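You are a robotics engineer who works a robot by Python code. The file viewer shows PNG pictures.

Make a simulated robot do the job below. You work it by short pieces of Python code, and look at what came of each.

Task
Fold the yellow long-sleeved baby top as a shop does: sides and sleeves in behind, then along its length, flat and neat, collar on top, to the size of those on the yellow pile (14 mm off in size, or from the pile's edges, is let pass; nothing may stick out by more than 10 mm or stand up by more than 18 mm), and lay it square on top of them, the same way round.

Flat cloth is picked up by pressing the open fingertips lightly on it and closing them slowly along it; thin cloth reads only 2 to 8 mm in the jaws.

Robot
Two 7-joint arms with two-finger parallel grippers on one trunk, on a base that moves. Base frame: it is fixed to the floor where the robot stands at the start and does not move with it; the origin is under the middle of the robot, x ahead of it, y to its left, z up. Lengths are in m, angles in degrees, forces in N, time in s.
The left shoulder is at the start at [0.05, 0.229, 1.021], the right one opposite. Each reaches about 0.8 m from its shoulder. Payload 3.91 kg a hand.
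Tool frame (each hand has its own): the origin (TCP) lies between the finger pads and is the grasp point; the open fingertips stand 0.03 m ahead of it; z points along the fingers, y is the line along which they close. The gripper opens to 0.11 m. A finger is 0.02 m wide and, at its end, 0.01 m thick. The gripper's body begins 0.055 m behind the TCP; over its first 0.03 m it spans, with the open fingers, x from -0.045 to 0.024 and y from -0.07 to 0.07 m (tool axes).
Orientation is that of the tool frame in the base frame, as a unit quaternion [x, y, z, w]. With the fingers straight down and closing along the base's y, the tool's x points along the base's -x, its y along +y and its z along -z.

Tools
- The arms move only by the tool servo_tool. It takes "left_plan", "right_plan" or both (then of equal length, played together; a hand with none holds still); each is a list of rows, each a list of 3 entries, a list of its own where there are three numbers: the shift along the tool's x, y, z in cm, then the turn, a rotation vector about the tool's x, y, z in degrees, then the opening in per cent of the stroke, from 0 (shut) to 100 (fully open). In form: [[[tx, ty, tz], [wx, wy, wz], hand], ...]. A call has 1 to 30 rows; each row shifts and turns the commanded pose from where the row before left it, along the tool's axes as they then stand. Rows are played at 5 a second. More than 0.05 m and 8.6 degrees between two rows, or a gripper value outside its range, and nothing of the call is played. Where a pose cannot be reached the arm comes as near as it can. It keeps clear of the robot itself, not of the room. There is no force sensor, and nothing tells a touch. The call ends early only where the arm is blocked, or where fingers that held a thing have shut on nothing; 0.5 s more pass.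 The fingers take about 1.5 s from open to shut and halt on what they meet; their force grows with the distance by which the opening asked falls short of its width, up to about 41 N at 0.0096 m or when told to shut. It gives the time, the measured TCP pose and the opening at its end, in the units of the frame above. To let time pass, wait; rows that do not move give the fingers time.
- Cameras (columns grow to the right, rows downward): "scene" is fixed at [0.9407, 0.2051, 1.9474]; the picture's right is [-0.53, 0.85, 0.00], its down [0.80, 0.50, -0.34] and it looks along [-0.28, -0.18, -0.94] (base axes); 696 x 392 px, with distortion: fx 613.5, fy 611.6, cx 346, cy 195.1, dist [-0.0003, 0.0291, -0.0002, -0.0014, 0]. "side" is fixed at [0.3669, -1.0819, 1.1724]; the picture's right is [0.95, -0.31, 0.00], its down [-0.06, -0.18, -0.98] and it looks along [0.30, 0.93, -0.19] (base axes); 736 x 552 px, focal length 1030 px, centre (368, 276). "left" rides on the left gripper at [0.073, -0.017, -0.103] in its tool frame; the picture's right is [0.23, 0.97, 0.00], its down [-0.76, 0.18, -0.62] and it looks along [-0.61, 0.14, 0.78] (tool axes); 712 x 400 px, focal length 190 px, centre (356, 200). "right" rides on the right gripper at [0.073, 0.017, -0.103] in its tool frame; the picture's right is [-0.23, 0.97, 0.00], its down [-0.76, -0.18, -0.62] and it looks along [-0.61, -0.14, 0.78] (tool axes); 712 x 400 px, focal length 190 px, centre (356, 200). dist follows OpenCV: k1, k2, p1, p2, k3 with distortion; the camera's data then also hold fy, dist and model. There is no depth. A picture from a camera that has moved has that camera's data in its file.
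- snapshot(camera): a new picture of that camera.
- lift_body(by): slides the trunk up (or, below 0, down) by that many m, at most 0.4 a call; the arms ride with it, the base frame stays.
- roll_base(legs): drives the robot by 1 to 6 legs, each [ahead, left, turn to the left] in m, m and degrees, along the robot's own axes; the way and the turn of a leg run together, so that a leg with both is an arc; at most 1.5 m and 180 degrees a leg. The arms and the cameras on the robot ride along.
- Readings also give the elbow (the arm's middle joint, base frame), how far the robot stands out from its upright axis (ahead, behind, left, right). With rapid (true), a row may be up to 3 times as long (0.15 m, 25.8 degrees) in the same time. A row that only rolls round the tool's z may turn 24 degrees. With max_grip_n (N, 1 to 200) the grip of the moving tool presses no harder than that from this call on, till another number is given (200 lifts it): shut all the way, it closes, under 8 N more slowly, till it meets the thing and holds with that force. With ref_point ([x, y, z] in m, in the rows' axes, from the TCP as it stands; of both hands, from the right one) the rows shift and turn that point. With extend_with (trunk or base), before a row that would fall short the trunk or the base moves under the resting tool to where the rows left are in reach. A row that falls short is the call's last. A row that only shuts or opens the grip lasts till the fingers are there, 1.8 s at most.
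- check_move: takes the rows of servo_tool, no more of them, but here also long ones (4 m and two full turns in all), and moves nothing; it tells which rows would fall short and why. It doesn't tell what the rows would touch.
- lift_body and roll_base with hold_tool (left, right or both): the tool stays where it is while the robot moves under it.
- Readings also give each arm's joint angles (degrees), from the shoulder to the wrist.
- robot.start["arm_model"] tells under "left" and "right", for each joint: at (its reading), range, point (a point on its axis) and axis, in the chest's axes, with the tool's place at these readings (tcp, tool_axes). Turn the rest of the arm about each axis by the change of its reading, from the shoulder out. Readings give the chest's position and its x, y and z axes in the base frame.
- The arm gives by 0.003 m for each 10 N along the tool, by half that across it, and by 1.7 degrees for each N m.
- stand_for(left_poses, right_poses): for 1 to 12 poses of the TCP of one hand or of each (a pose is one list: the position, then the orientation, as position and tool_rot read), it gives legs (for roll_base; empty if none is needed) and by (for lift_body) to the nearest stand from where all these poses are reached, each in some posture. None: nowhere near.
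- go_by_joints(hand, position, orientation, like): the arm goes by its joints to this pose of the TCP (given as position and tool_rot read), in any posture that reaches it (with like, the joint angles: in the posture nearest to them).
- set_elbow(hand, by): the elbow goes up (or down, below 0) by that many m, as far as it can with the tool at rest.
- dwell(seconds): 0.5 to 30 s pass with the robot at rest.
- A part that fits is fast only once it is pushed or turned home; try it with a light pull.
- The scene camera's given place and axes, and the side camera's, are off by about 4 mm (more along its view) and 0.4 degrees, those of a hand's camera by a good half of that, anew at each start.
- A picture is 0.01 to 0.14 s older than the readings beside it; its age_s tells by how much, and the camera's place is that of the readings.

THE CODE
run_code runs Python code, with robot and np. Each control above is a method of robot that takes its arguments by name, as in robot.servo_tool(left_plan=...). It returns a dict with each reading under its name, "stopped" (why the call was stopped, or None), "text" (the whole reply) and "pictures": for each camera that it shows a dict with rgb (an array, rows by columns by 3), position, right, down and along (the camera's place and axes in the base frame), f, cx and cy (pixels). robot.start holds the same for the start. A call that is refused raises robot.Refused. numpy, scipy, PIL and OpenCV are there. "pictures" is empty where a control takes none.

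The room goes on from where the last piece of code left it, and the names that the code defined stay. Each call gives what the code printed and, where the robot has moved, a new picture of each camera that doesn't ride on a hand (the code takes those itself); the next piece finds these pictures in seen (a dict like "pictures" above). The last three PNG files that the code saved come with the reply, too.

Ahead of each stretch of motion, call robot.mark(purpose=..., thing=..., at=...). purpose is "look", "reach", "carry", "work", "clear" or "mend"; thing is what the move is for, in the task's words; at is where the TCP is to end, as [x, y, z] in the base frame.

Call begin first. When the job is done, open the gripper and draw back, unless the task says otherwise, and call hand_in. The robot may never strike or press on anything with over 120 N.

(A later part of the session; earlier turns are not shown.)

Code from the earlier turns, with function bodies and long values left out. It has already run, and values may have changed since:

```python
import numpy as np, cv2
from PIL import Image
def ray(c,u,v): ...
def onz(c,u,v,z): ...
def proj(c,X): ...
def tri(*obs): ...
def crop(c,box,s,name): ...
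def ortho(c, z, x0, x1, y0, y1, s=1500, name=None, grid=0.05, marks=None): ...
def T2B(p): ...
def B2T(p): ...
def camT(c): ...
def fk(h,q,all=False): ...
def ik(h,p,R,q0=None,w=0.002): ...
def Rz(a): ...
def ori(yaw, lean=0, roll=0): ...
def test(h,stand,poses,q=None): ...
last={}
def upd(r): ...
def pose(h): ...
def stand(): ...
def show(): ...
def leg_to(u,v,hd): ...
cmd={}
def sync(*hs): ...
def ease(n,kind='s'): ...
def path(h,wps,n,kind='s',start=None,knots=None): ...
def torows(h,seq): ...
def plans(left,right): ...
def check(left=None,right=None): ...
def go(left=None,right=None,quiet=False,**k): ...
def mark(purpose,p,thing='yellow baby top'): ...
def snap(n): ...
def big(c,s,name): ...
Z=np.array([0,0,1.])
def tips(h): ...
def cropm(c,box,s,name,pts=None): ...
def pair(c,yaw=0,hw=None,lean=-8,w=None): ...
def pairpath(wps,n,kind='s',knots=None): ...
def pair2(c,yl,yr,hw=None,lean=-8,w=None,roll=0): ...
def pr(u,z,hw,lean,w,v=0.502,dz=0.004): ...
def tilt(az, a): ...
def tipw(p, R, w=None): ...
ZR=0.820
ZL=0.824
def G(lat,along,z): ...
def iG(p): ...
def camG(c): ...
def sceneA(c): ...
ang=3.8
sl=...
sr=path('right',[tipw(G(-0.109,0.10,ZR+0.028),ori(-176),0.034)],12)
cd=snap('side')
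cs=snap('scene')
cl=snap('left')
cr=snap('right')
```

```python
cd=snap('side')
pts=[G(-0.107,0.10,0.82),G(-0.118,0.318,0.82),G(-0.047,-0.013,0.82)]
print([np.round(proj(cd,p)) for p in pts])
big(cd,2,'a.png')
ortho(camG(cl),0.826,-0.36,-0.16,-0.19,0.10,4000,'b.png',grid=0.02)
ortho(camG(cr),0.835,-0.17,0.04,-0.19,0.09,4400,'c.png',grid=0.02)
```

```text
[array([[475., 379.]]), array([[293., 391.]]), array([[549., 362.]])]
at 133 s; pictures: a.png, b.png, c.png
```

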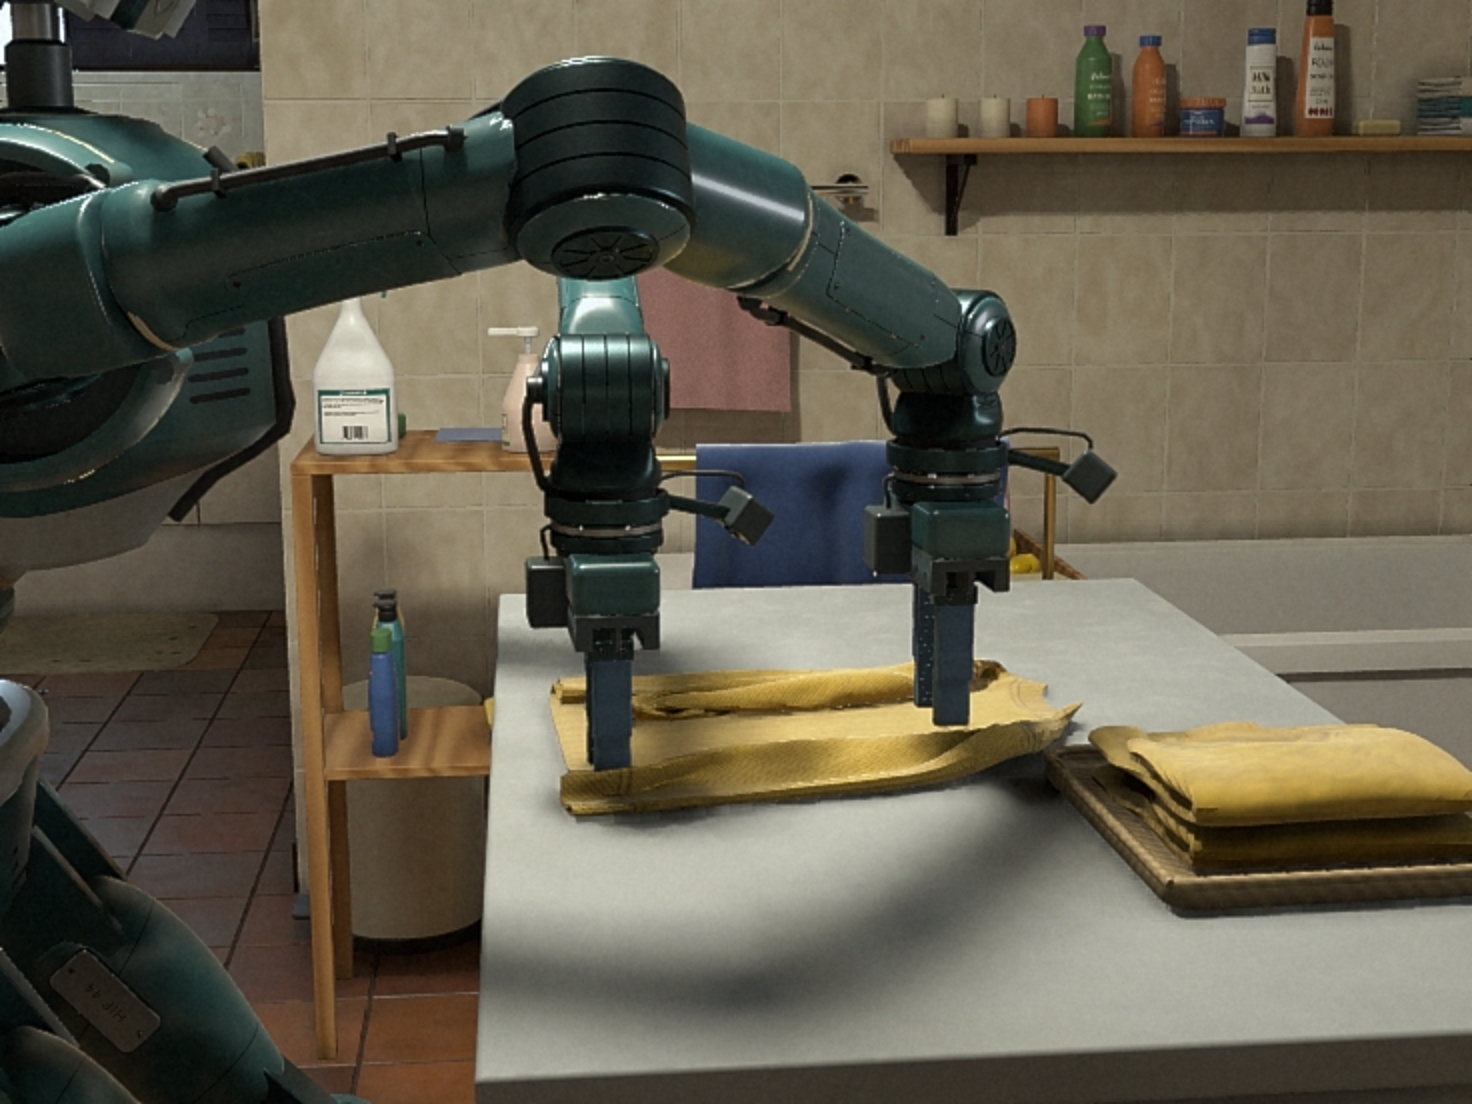

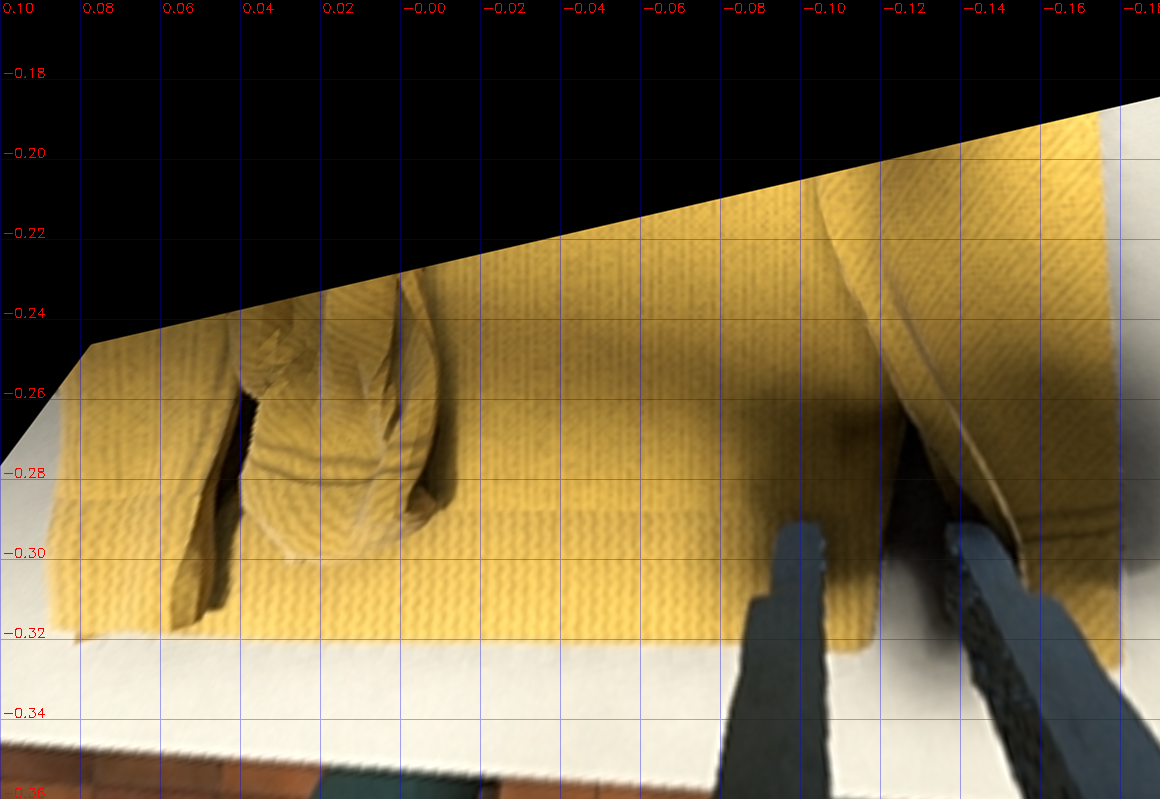

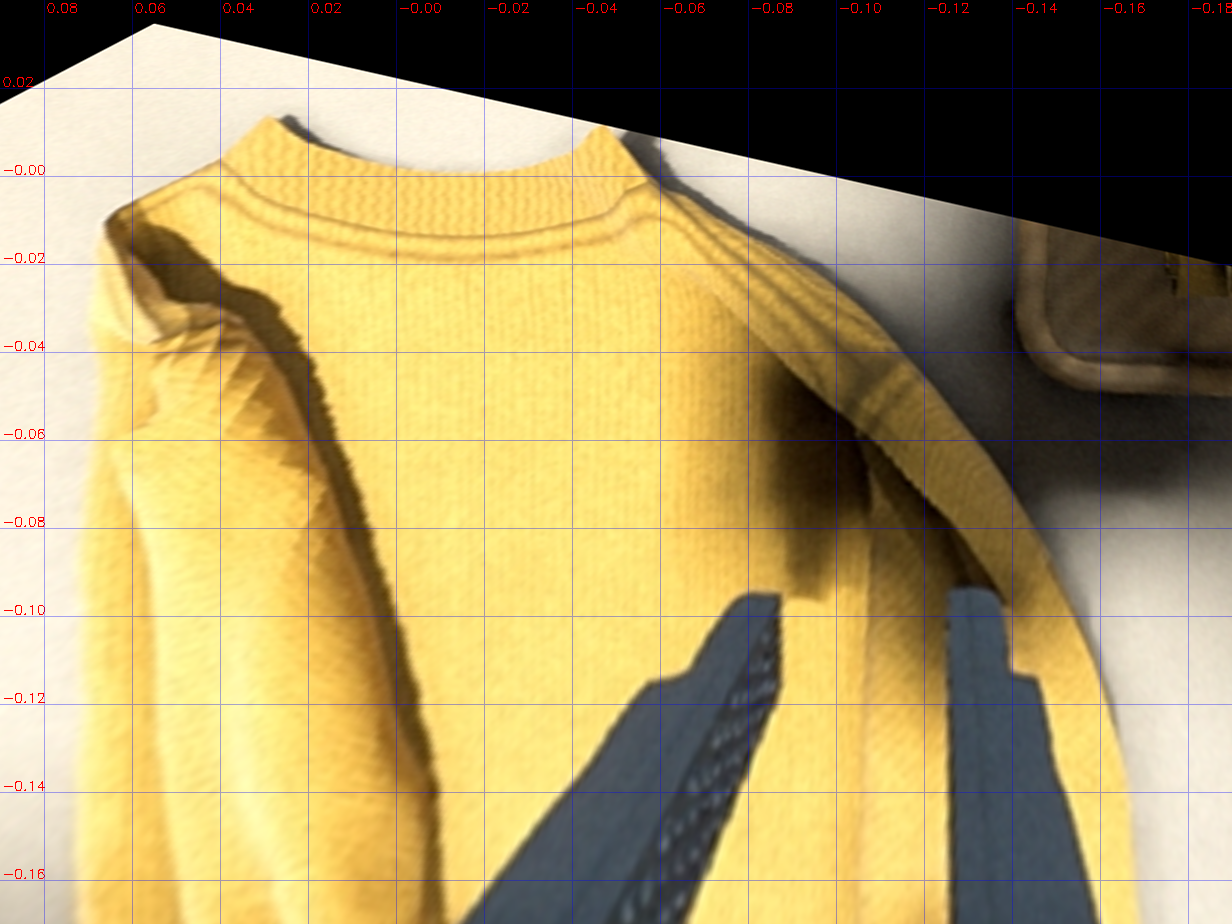

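```python
RL=cmd['left'][1]; RR=cmd['right'][1]
print(iG(cmd['left'][0]),iG(cmd['right'][0]),cmd['left'][2],cmd['right'][2])
wl=cmd['left'][2]
pl1=G(-0.1150,0.297,0.8535); pr1=G(-0.109,0.10,ZR+0.03+0.008)
mark('reach',pl1,'right side of the yellow baby top')
sl=path('left',[(G(-0.1165,0.297,0.859),RL,wl),(pl1,RL,wl)],4,'s')
sr=path('right',[(pr1,RR,None)],4,'s')
sl+=path('left',[(G(-0.1015,0.297,0.8535),RL,0.0)],9,'l',start=sl[-1])
sr+=path('right',[(G(-0.105,0.10,ZR+0.03+0.008),RR,0.0)],9,'l',start=sr[-1])
check(sl,sr)
r=go(sl,sr); show()
cl=snap('left'); cr=snap('right'); big(cl,2,'b.png'); big(cr,2,'c.png')
```

```text
[-0.122  0.297] [-0.109  0.1  ] 0.028 0.034
left_plan 13 max step cm 0.3 deg 0.0
right_plan 13 max step cm 0.6 deg 0.0
every row is in reach
left off mm [ 0.8 -1.7  2.5] deg 0.4 w 0.0021
right off mm [-0.1 -0.1 -0.5] deg 0.2 w 0.0031
t 136.4 stopped None stand [-0.282  0.516  0.6    1.1  ]
left [0.0742 0.3948 0.856 ] z [ 0.004 -0.001 -1.   ] y [ 0.065 -0.998  0.002] w 0.0021 [104.6, -11.8, -113.9, 87.1, -72.9, 64.7, 95.2]
right [0.2701 0.406  0.8575] z [-0.002 -0.    -1.   ] y [ 0.073 -0.997  0.   ] w 0.0031 [103.3, 18.0, -123.5, 73.4, -67.7, 66.8, 43.3]
at 136 s; pictures: scene, side, b.png, c.png
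```

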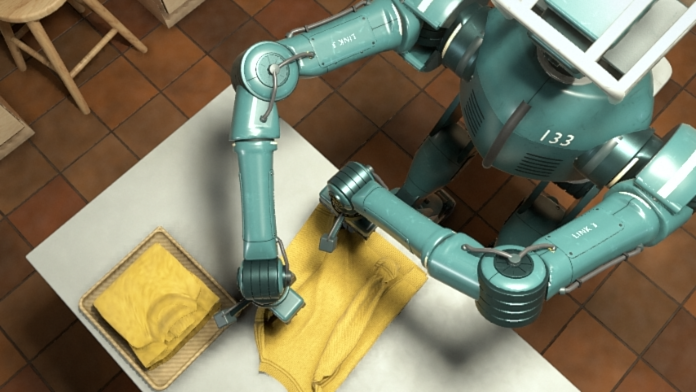

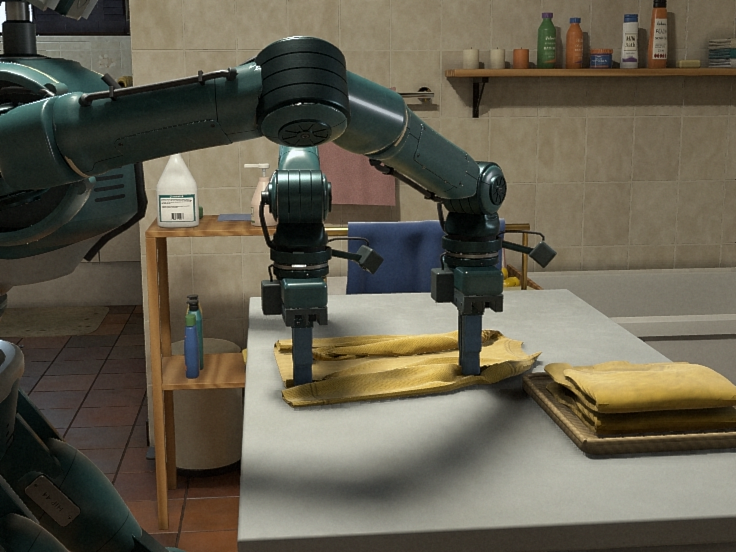

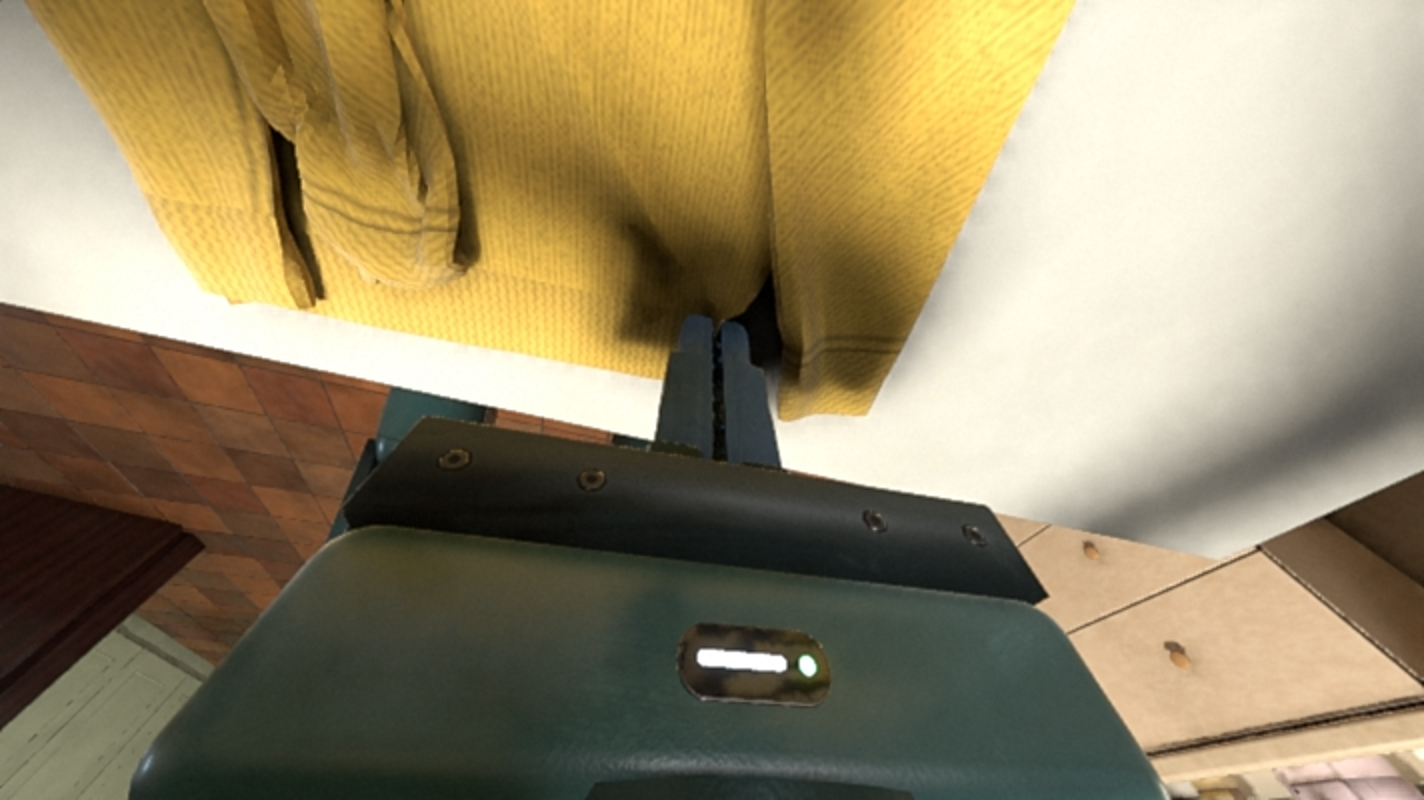

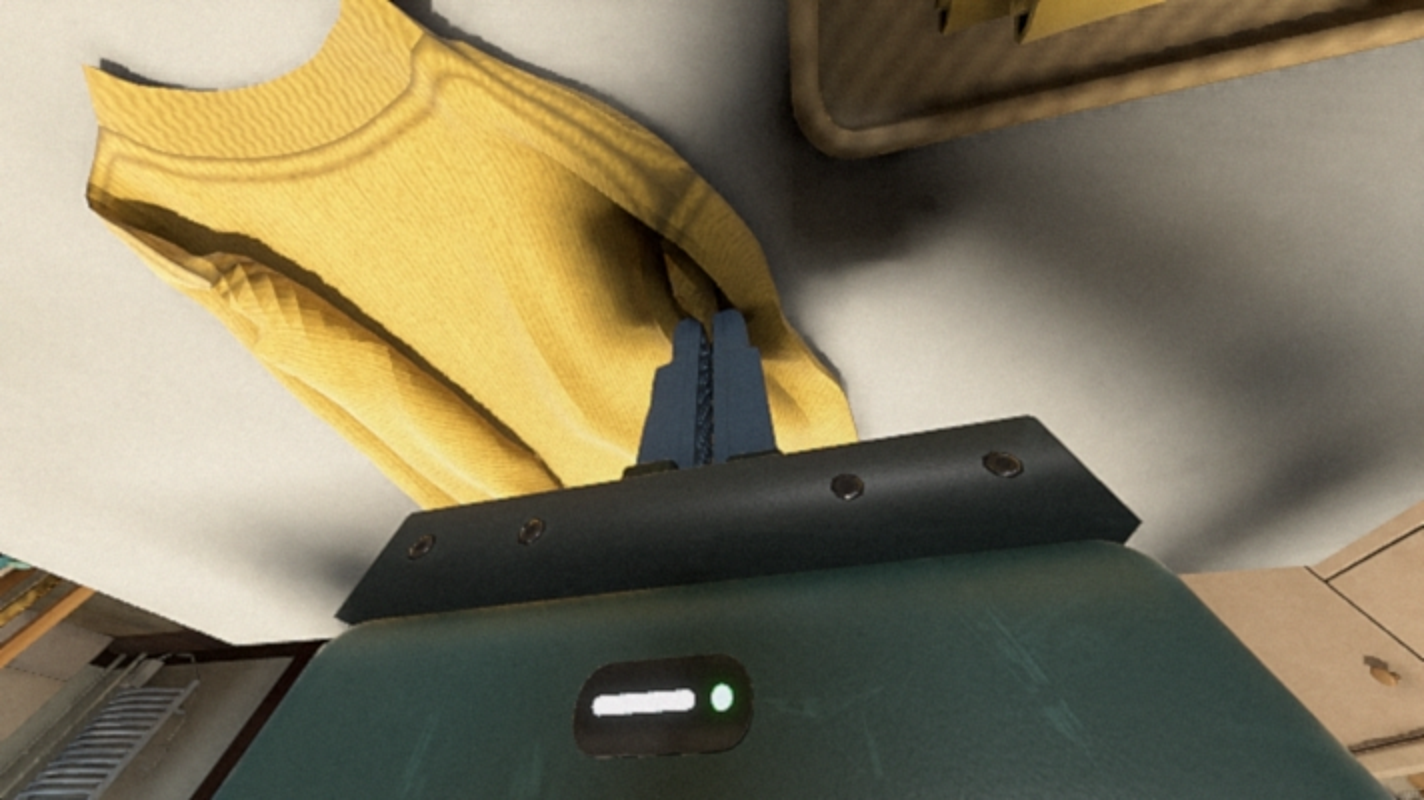

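```python
azr=-90+ang
def TL(a): return tilt(azr,a)@RL
def TR(a): return tilt(azr,a)@RR
wl_=[tipw(G(-0.096,0.297,ZL+0.016),TL(8)),tipw(G(-0.084,0.297,ZL+0.022),TL(24)),tipw(G(-0.071,0.297,ZL+0.015),TL(40))]
wr_=[tipw(G(-0.090,0.10,ZR+0.026),TR(8)),tipw(G(-0.058,0.10,ZR+0.034),TR(22)),tipw(G(-0.028,0.10,ZR+0.022),TR(35))]
sl=path('left',wl_,12,'s',knots=[0.25,0.62,1]); sr=path('right',wr_,12,'s',knots=[0.25,0.62,1])
check(sl,sr)
st=stand()
test('left',st,[(s[0],s[1]) for s in sl[3::4]],np.array(last['left_joint angles']))
test('right',st,[(s[0],s[1]) for s in sr[3::4]],np.array(last['right_joint angles']))
```

```text
left_plan 12 max step cm 0.6 deg 4.7
right_plan 12 max step cm 1.2 deg 4.1
every row is in reach
left [0.073 0.408 0.87 ] [ 106.   -3. -113.   97.  -77.   56.   98.] err 0.0000 0.0 elb [0.35 0.2  0.08]
left [0.071 0.431 0.873] [ 102.   12. -113.  111.  -92.   39.  102.] err 0.0000 0.0 elb [0.35 0.28 0.06]
left [0.07  0.446 0.862] [  96.   22. -114.  116. -105.   29.  104.] err 0.0000 0.0 elb [0.34 0.33 0.02]
right [0.269 0.429 0.877] [ 106.    9. -125.   69.  -69.   74.   48.] err 0.0000 0.0 elb [ 0.35 -0.26  0.07]
right [0.266 0.473 0.881] [ 103.   -8. -129.   55.  -70.   86.   51.] err 0.0000 0.0 elb [ 0.35 -0.17  0.06]
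right [0.264 0.5   0.867] [  97.  -19. -133.   39.  -73.   94.   48.] err 0.0000 0.0 elb [ 0.34 -0.11  0.02]
at 136 s; pictures: scene, side
```

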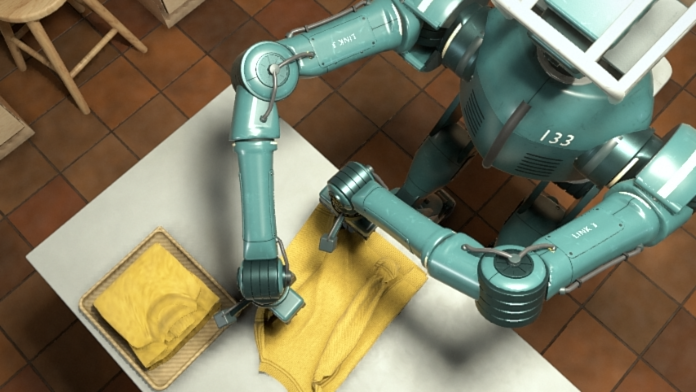

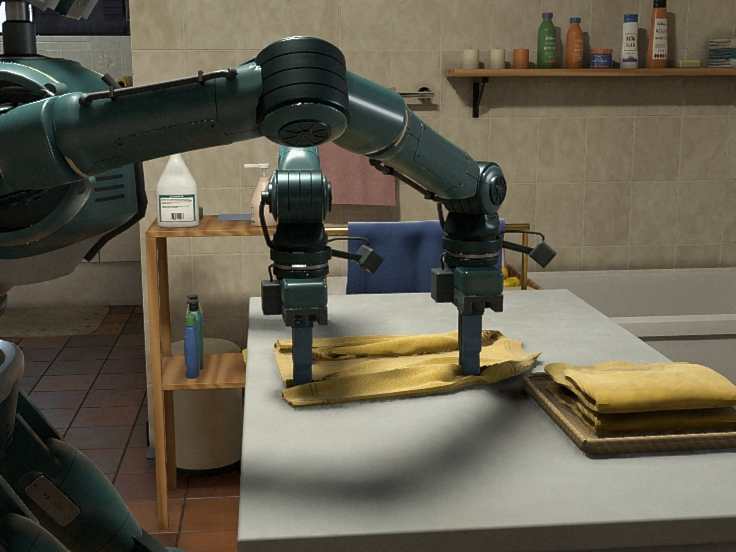

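```python
mark('work',sr[-1][0],'right side of the yellow baby top')
r=go(sl,sr); show()
cl=snap('left'); cr=snap('right'); cs=snap('scene')
ortho(camG(sceneA(cs)),0.826,-0.40,0.06,-0.26,0.20,2000,'a.png',grid=0.02)
big(cl,2,'b.png'); big(cr,2,'c.png')
```

```text
left off mm [ 0.4 -1.   0.5] deg 0.2 w 0.002
right off mm [-0.1 -0.2 -1. ] deg 0.2 w 0.0029
t 139.3 stopped None stand [-0.282  0.516  0.6    1.102]
left [0.0705 0.4453 0.8625] z [ 0.04  -0.643 -0.765] y [ 0.056 -0.763  0.644] w 0.002 [98.5, 19.8, -117.1, 115.9, -105.2, 25.4, 107.1]
right [0.2639 0.4999 0.8656] z [ 0.039 -0.571 -0.82 ] y [ 0.06  -0.818  0.572] w 0.0029 [93.8, -15.7, -123.2, 41.9, -83.4, 97.7, 50.4]
at 139 s; pictures: scene, side, a.png, b.png, c.png
```

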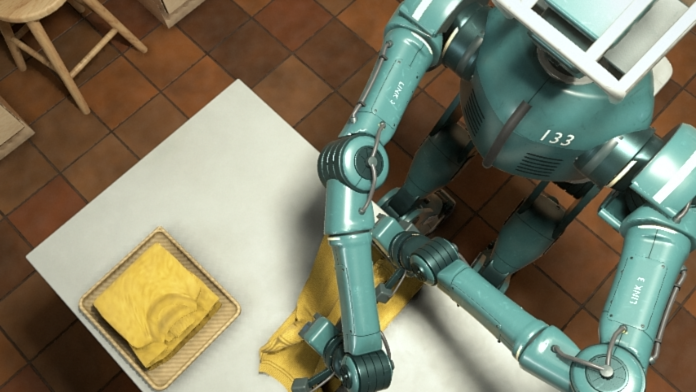

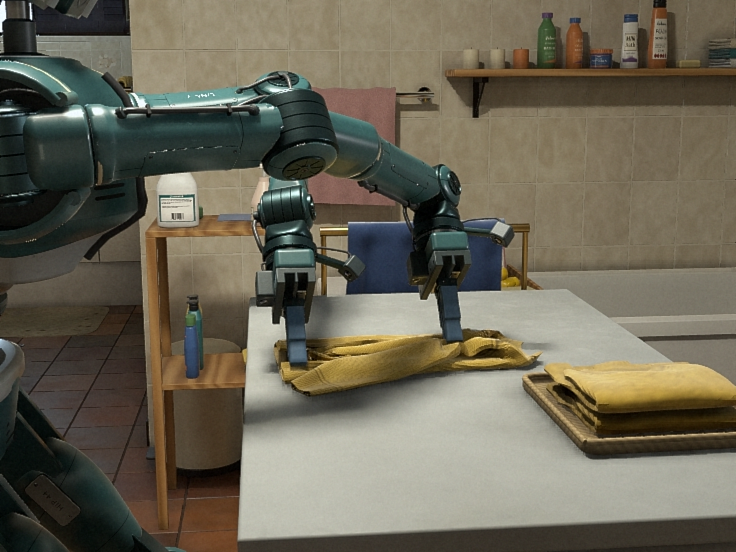

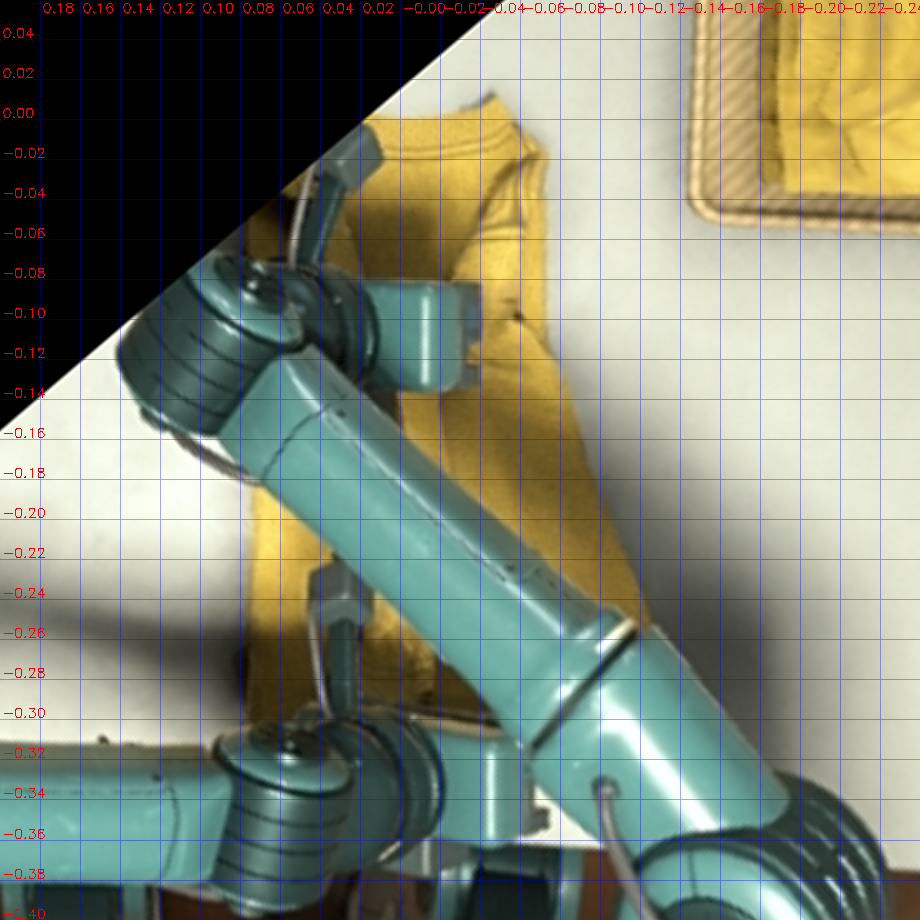

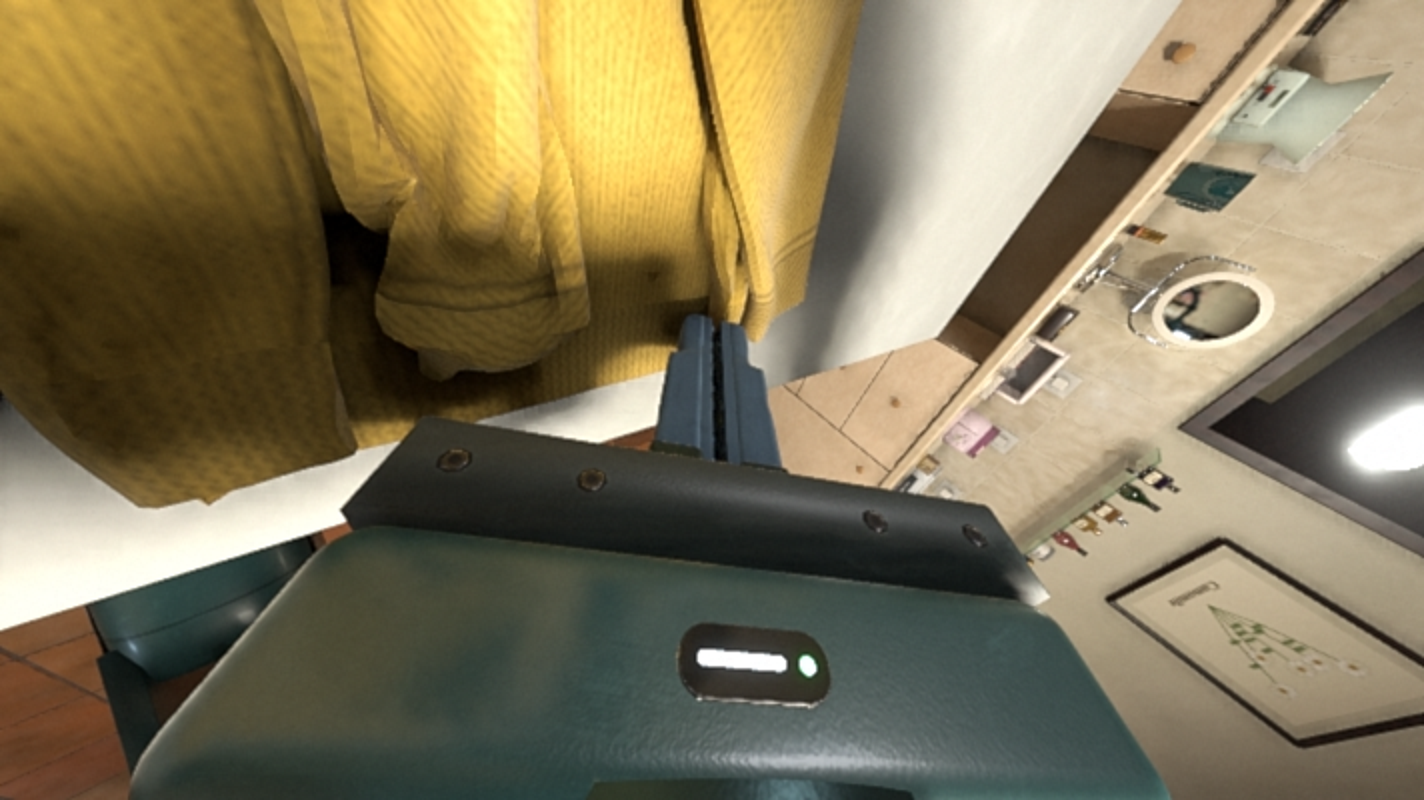

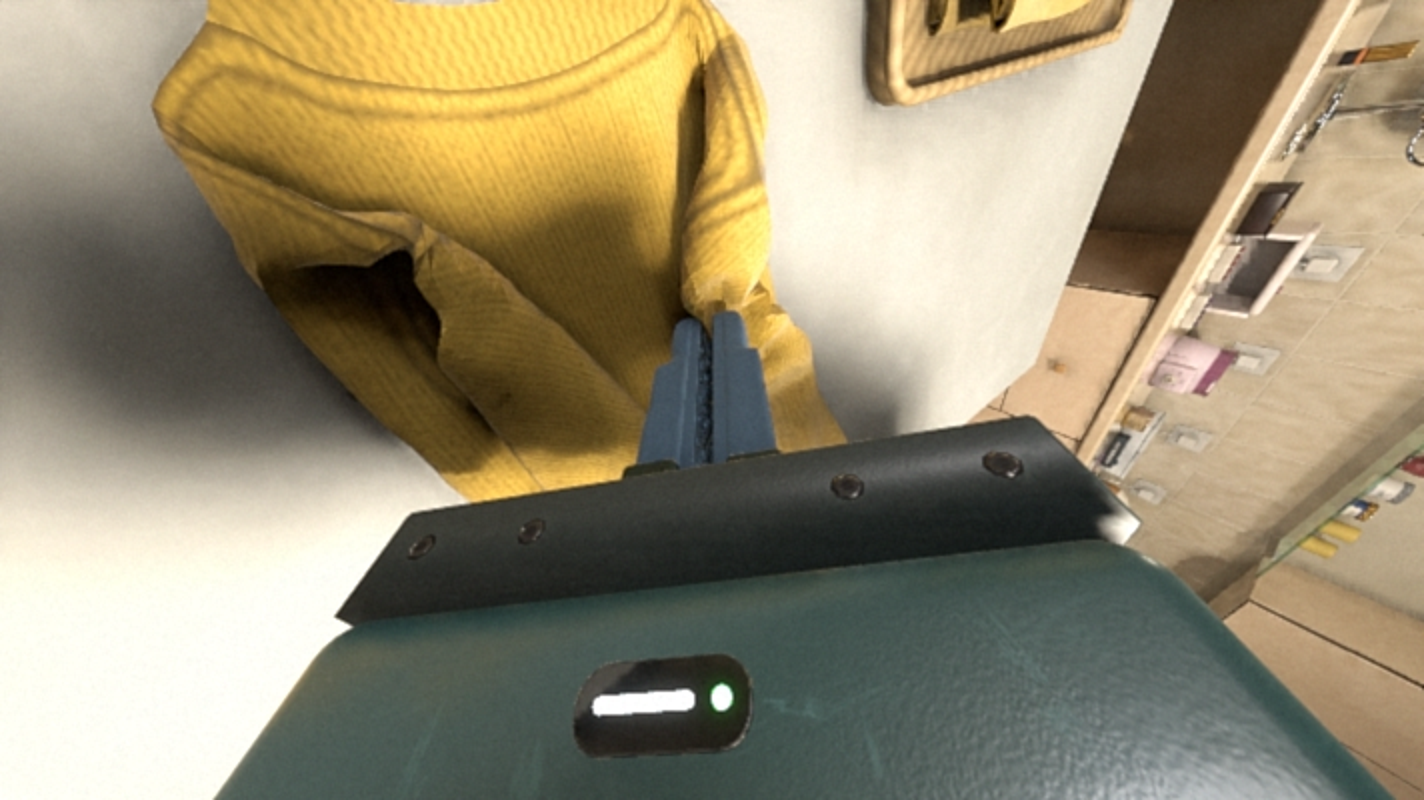

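```python
cd=snap('side')
cropm(cd,(260,300,560,420),5,'a.png',[])
ortho(camG(cl),0.828,-0.36,-0.16,-0.19,0.10,4000,'b.png',grid=0.02)
ortho(camG(cr),0.828,-0.17,0.04,-0.19,0.09,4400,'c.png',grid=0.02)
```

```text
Traceback (most recent call last):
  File "code60", line 2, in <module>
    cropm(cd,(260,300,560,420),5,'a.png',[])
    ~~~~~^^^^^^^^^^^^^^^^^^^^^^^^^^^^^^^^^^^
  File "code10", line 16, in cropm
    for u,v in proj(c,pts): cv2.circle(im,(int((u+.5-box[0])*s),int((v+.5-box[1])*s)),3,(255,0,0),-1)
               ~~~~^^^^^^^
  File "code2", line 13, in proj
    X=np.atleast_2d(X)-np.array(c['position'])
      ~~~~~~~~~~~~~~~~^~~~~~~~~~~~~~~~~~~~~~~~
ValueError: operands could not be broadcast together with shapes (1,0) (3,)
at 139 s; pictures: none, as the robot has not moved
```

```python
def crop(c,box,s,name):
    im=np.array(c['rgb'])[box[1]:box[3],box[0]:box[2]]
    Image.fromarray(cv2.resize(im,None,fx=s,fy=s,interpolation=cv2.INTER_CUBIC)).save(name)
crop(cd,(260,300,560,420),5,'a.png')
ortho(camG(cl),0.828,-0.36,-0.16,-0.19,0.10,4000,'b.png',grid=0.02)
ortho(camG(cr),0.828,-0.17,0.04,-0.19,0.09,4400,'c.png',grid=0.02)
```

```text
at 139 s; pictures: a.png, b.png, c.png
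```

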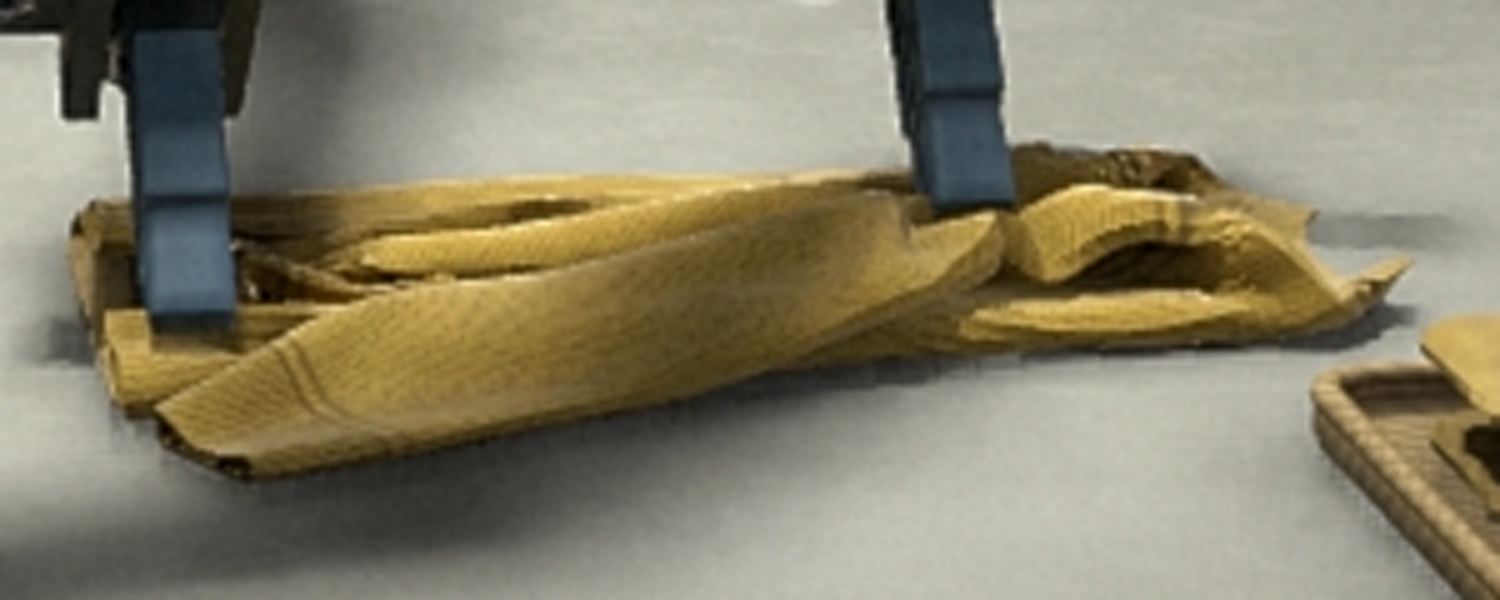

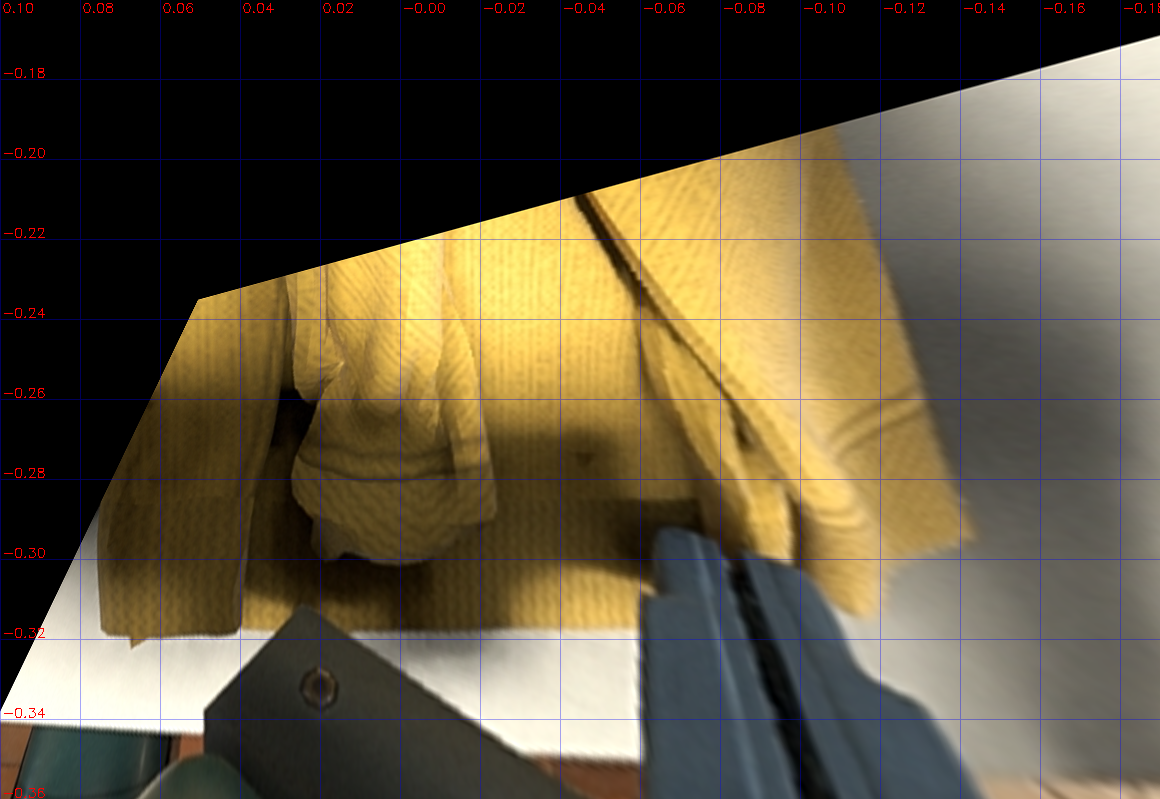

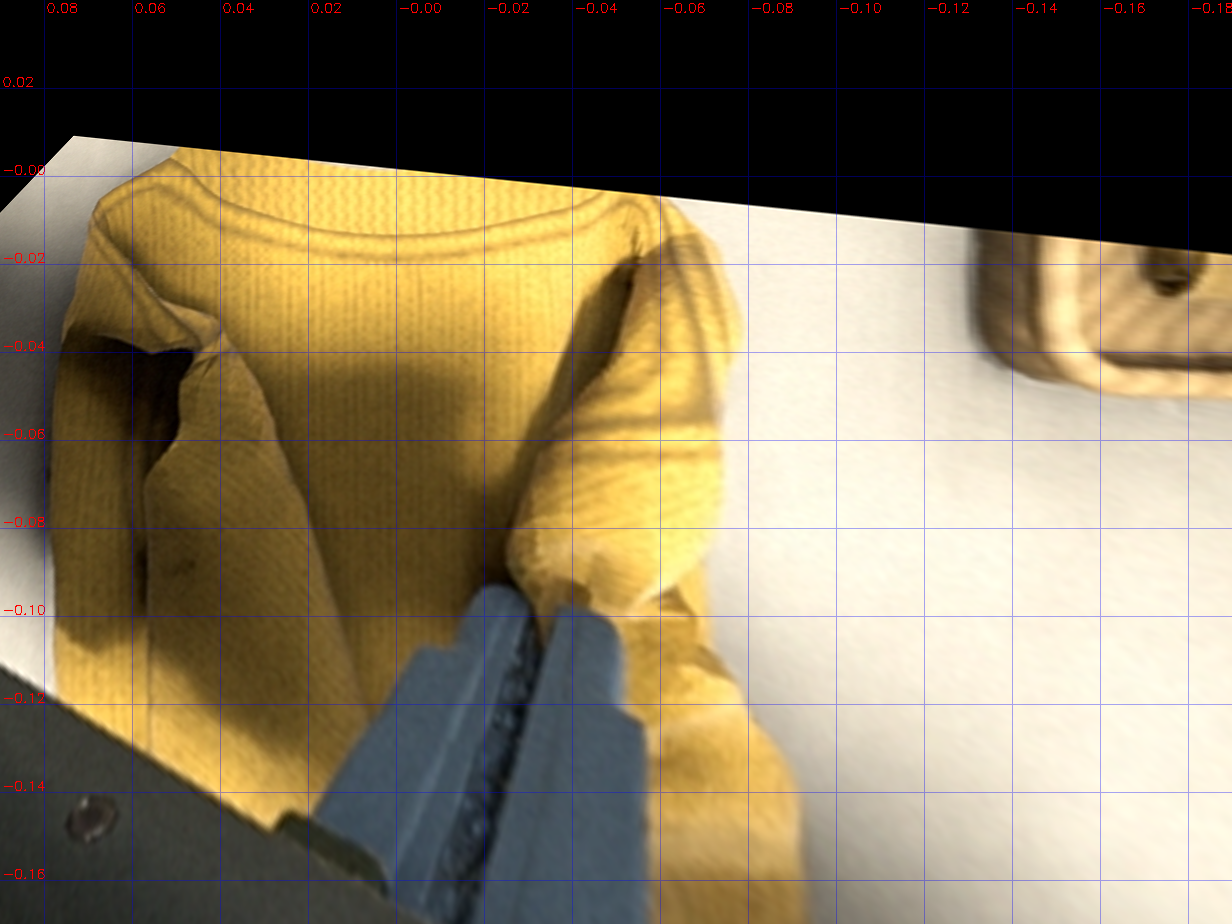

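```python
def tcp(t,R): return np.array(t)-0.03*R[:,2]
Rl=TL(45); Rr=TR(40)
tl=G(-0.069,0.297,ZL+0.0125); tr=G(-0.038,0.10,ZR+0.0135)
sl=path('left',[tipw(tl,Rl)],4,'s'); sr=path('right',[tipw(tr,Rr)],4,'s')
# open with the lower (inner) finger staying put: tool +y points outward/up
wo=0.022
sl+=path('left',[(tcp(tl,Rl)+Rl[:,1]*0.010,Rl,wo)],4,'l',start=sl[-1])
sr+=path('right',[(tcp(tr,Rr)+Rr[:,1]*0.0095,Rr,wo)],4,'l',start=sr[-1])
inw=G(1,0,0)-G(0,0,0)
sl+=path('left',[(sl[-1][0]+inw*0.028+Z*0.022,Rl,wo)],4,'in',start=sl[-1])
sr+=path('right',[(sr[-1][0]+inw*0.026+Z*0.026,Rr,wo)],4,'in',start=sr[-1])
RLp=ori(94,-20); RRc=ori(-66)
sl2=path('left',[(G(0.05,0.28,0.93),tilt(azr,30)@ori(165),0.025),(G(0.15,0.20,0.96),tilt(azr,22)@ori(130),0.03),(G(0.16,0.08,0.96),RLp,0.032)],18,'l',start=sl[-1])
sr2=path('right',[(G(-0.03,0.12,0.925),tilt(azr,22)@ori(-158),0.025),(G(-0.10,0.21,0.935),tilt(azr,6)@ori(-115),0.03),(G(-0.128,0.30,0.905),RRc,0.034)],18,'l',start=sr[-1])
check(sl+sl2,sr+sr2)
test('left',st,[(s[0],s[1]) for s in sl2[2::3]],np.array(last['left_joint angles']))
test('right',st,[(s[0],s[1]) for s in sr2[2::3]],np.array(last['right_joint angles']))
print(RLp)
```

```text
left_plan 30 max step cm 2.3 deg 5.3
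right_plan 30 max step cm 1.9 deg 6.7
every row is in reach
left [0.074 0.523 0.918] [ 104.   36. -111.  123.  -84.   38.   73.] err 0.0000 0.0 elb [0.3  0.4  0.06]
left [0.09  0.575 0.939] [ 108.   43. -108.  122.  -76.   50.   50.] err 0.0000 0.0 elb [0.28 0.43 0.07]
left [0.123 0.63  0.955] [ 108.   49. -106.  116.  -70.   61.   22.] err 0.0000 0.0 elb [0.26 0.45 0.06]
left [0.164 0.657 0.96 ] [ 106.   48. -104.  107.  -68.   67.   -1.] err 0.0000 0.0 elb [0.26 0.45 0.06]
left [0.214 0.668 0.96 ] [ 103.   44. -102.   94.  -67.   71.  -24.] err 0.0000 0.0 elb [0.28 0.43 0.05]
left [0.273 0.672 0.96 ] [100.  36. -99.  77. -66.  75. -49.] err 0.0000 0.0 elb [0.31 0.39 0.04]
right [0.25  0.487 0.921] [ 103.   -4. -115.   59.  -80.   96.   41.] err 0.0000 0.0 elb [ 0.35 -0.19  0.06]
right [0.224 0.455 0.93 ] [ 106.   10. -111.   79.  -80.   90.   29.] err 0.0000 0.0 elb [ 0.35 -0.26  0.08]
right [0.182 0.418 0.934] [ 107.   24. -109.   96.  -80.   86.   15.] err 0.0000 0.0 elb [ 0.33 -0.34  0.08]
right [0.143 0.395 0.934] [ 108.   33. -107.  108.  -80.   83.   -2.] err 0.0000 0.0 elb [ 0.31 -0.38  0.08]
right [0.107 0.379 0.923] [ 107.   40. -107.  118.  -83.   81.  -18.] err 0.0000 0.0 elb [ 0.29 -0.41  0.07]
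right [0.072 0.37  0.905] [ 105.   45. -108.  126.  -85.   78.  -34.] err 0.0000 0.0 elb [ 0.28 -0.43  0.05]
[[ 0.06554964 -0.99756405  0.02385812]
 [-0.93740358 -0.06975647 -0.341187  ]
 [ 0.34202014  0.         -0.93969262]]
at 139 s; pictures: scene, side
```

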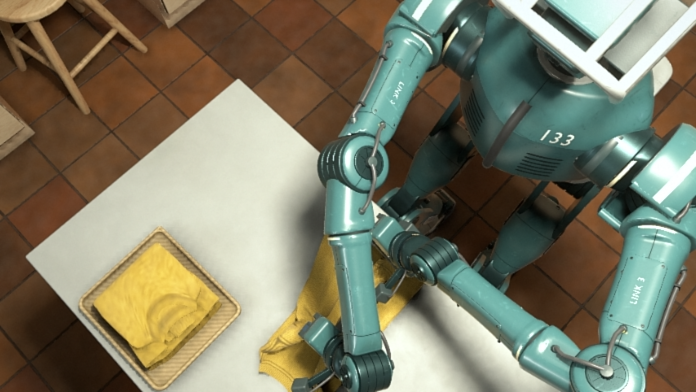

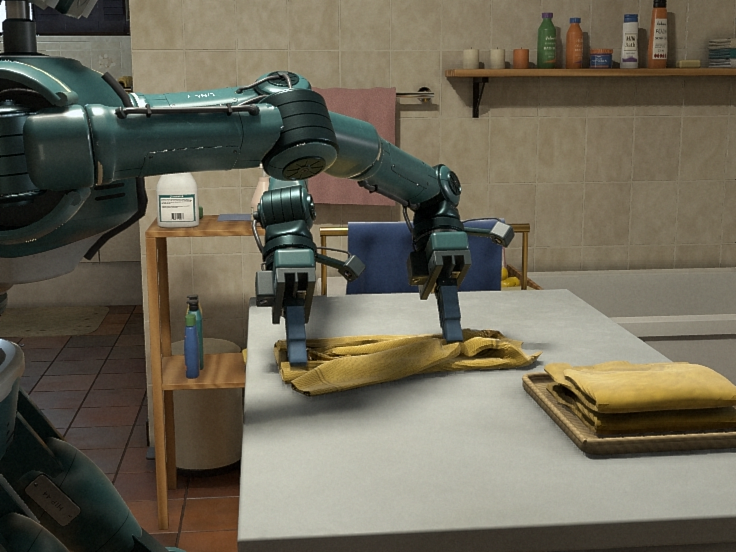

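```python
mark('clear',sr2[-1][0],'right side of the yellow baby top')
r=go(sl+sl2,sr+sr2); show()
cl=snap('left'); cr=snap('right'); cs=snap('scene'); cd=snap('side')
ortho(camG(sceneA(cs)),0.828,-0.40,0.06,-0.26,0.20,2000,'a.png',grid=0.02)
crop(cd,(260,300,560,420),5,'b.png'); big(cr,2,'c.png')
```

```text
left off mm [ 0.7 -1.   0.2] deg 0.3 w 0.0315
right off mm [ 0.1 -0.2 -0.9] deg 0.1 w 0.0351
t 145.8 stopped None stand [-0.282  0.516  0.6    1.101]
left [0.2733 0.6709 0.9602] z [ 0.025 -0.342 -0.939] y [-0.998 -0.066 -0.003] w 0.0315 [102.9, 35.1, -104.0, 77.2, -63.1, 72.4, -49.3]
right [0.0723 0.3697 0.9041] z [-0.002  0.001 -1.   ] y [ 0.913  0.407 -0.001] w 0.0351 [101.9, 46.3, -104.4, 126.7, -86.7, 80.4, -34.2]
at 146 s; pictures: scene, side, a.png, b.png, c.png
```

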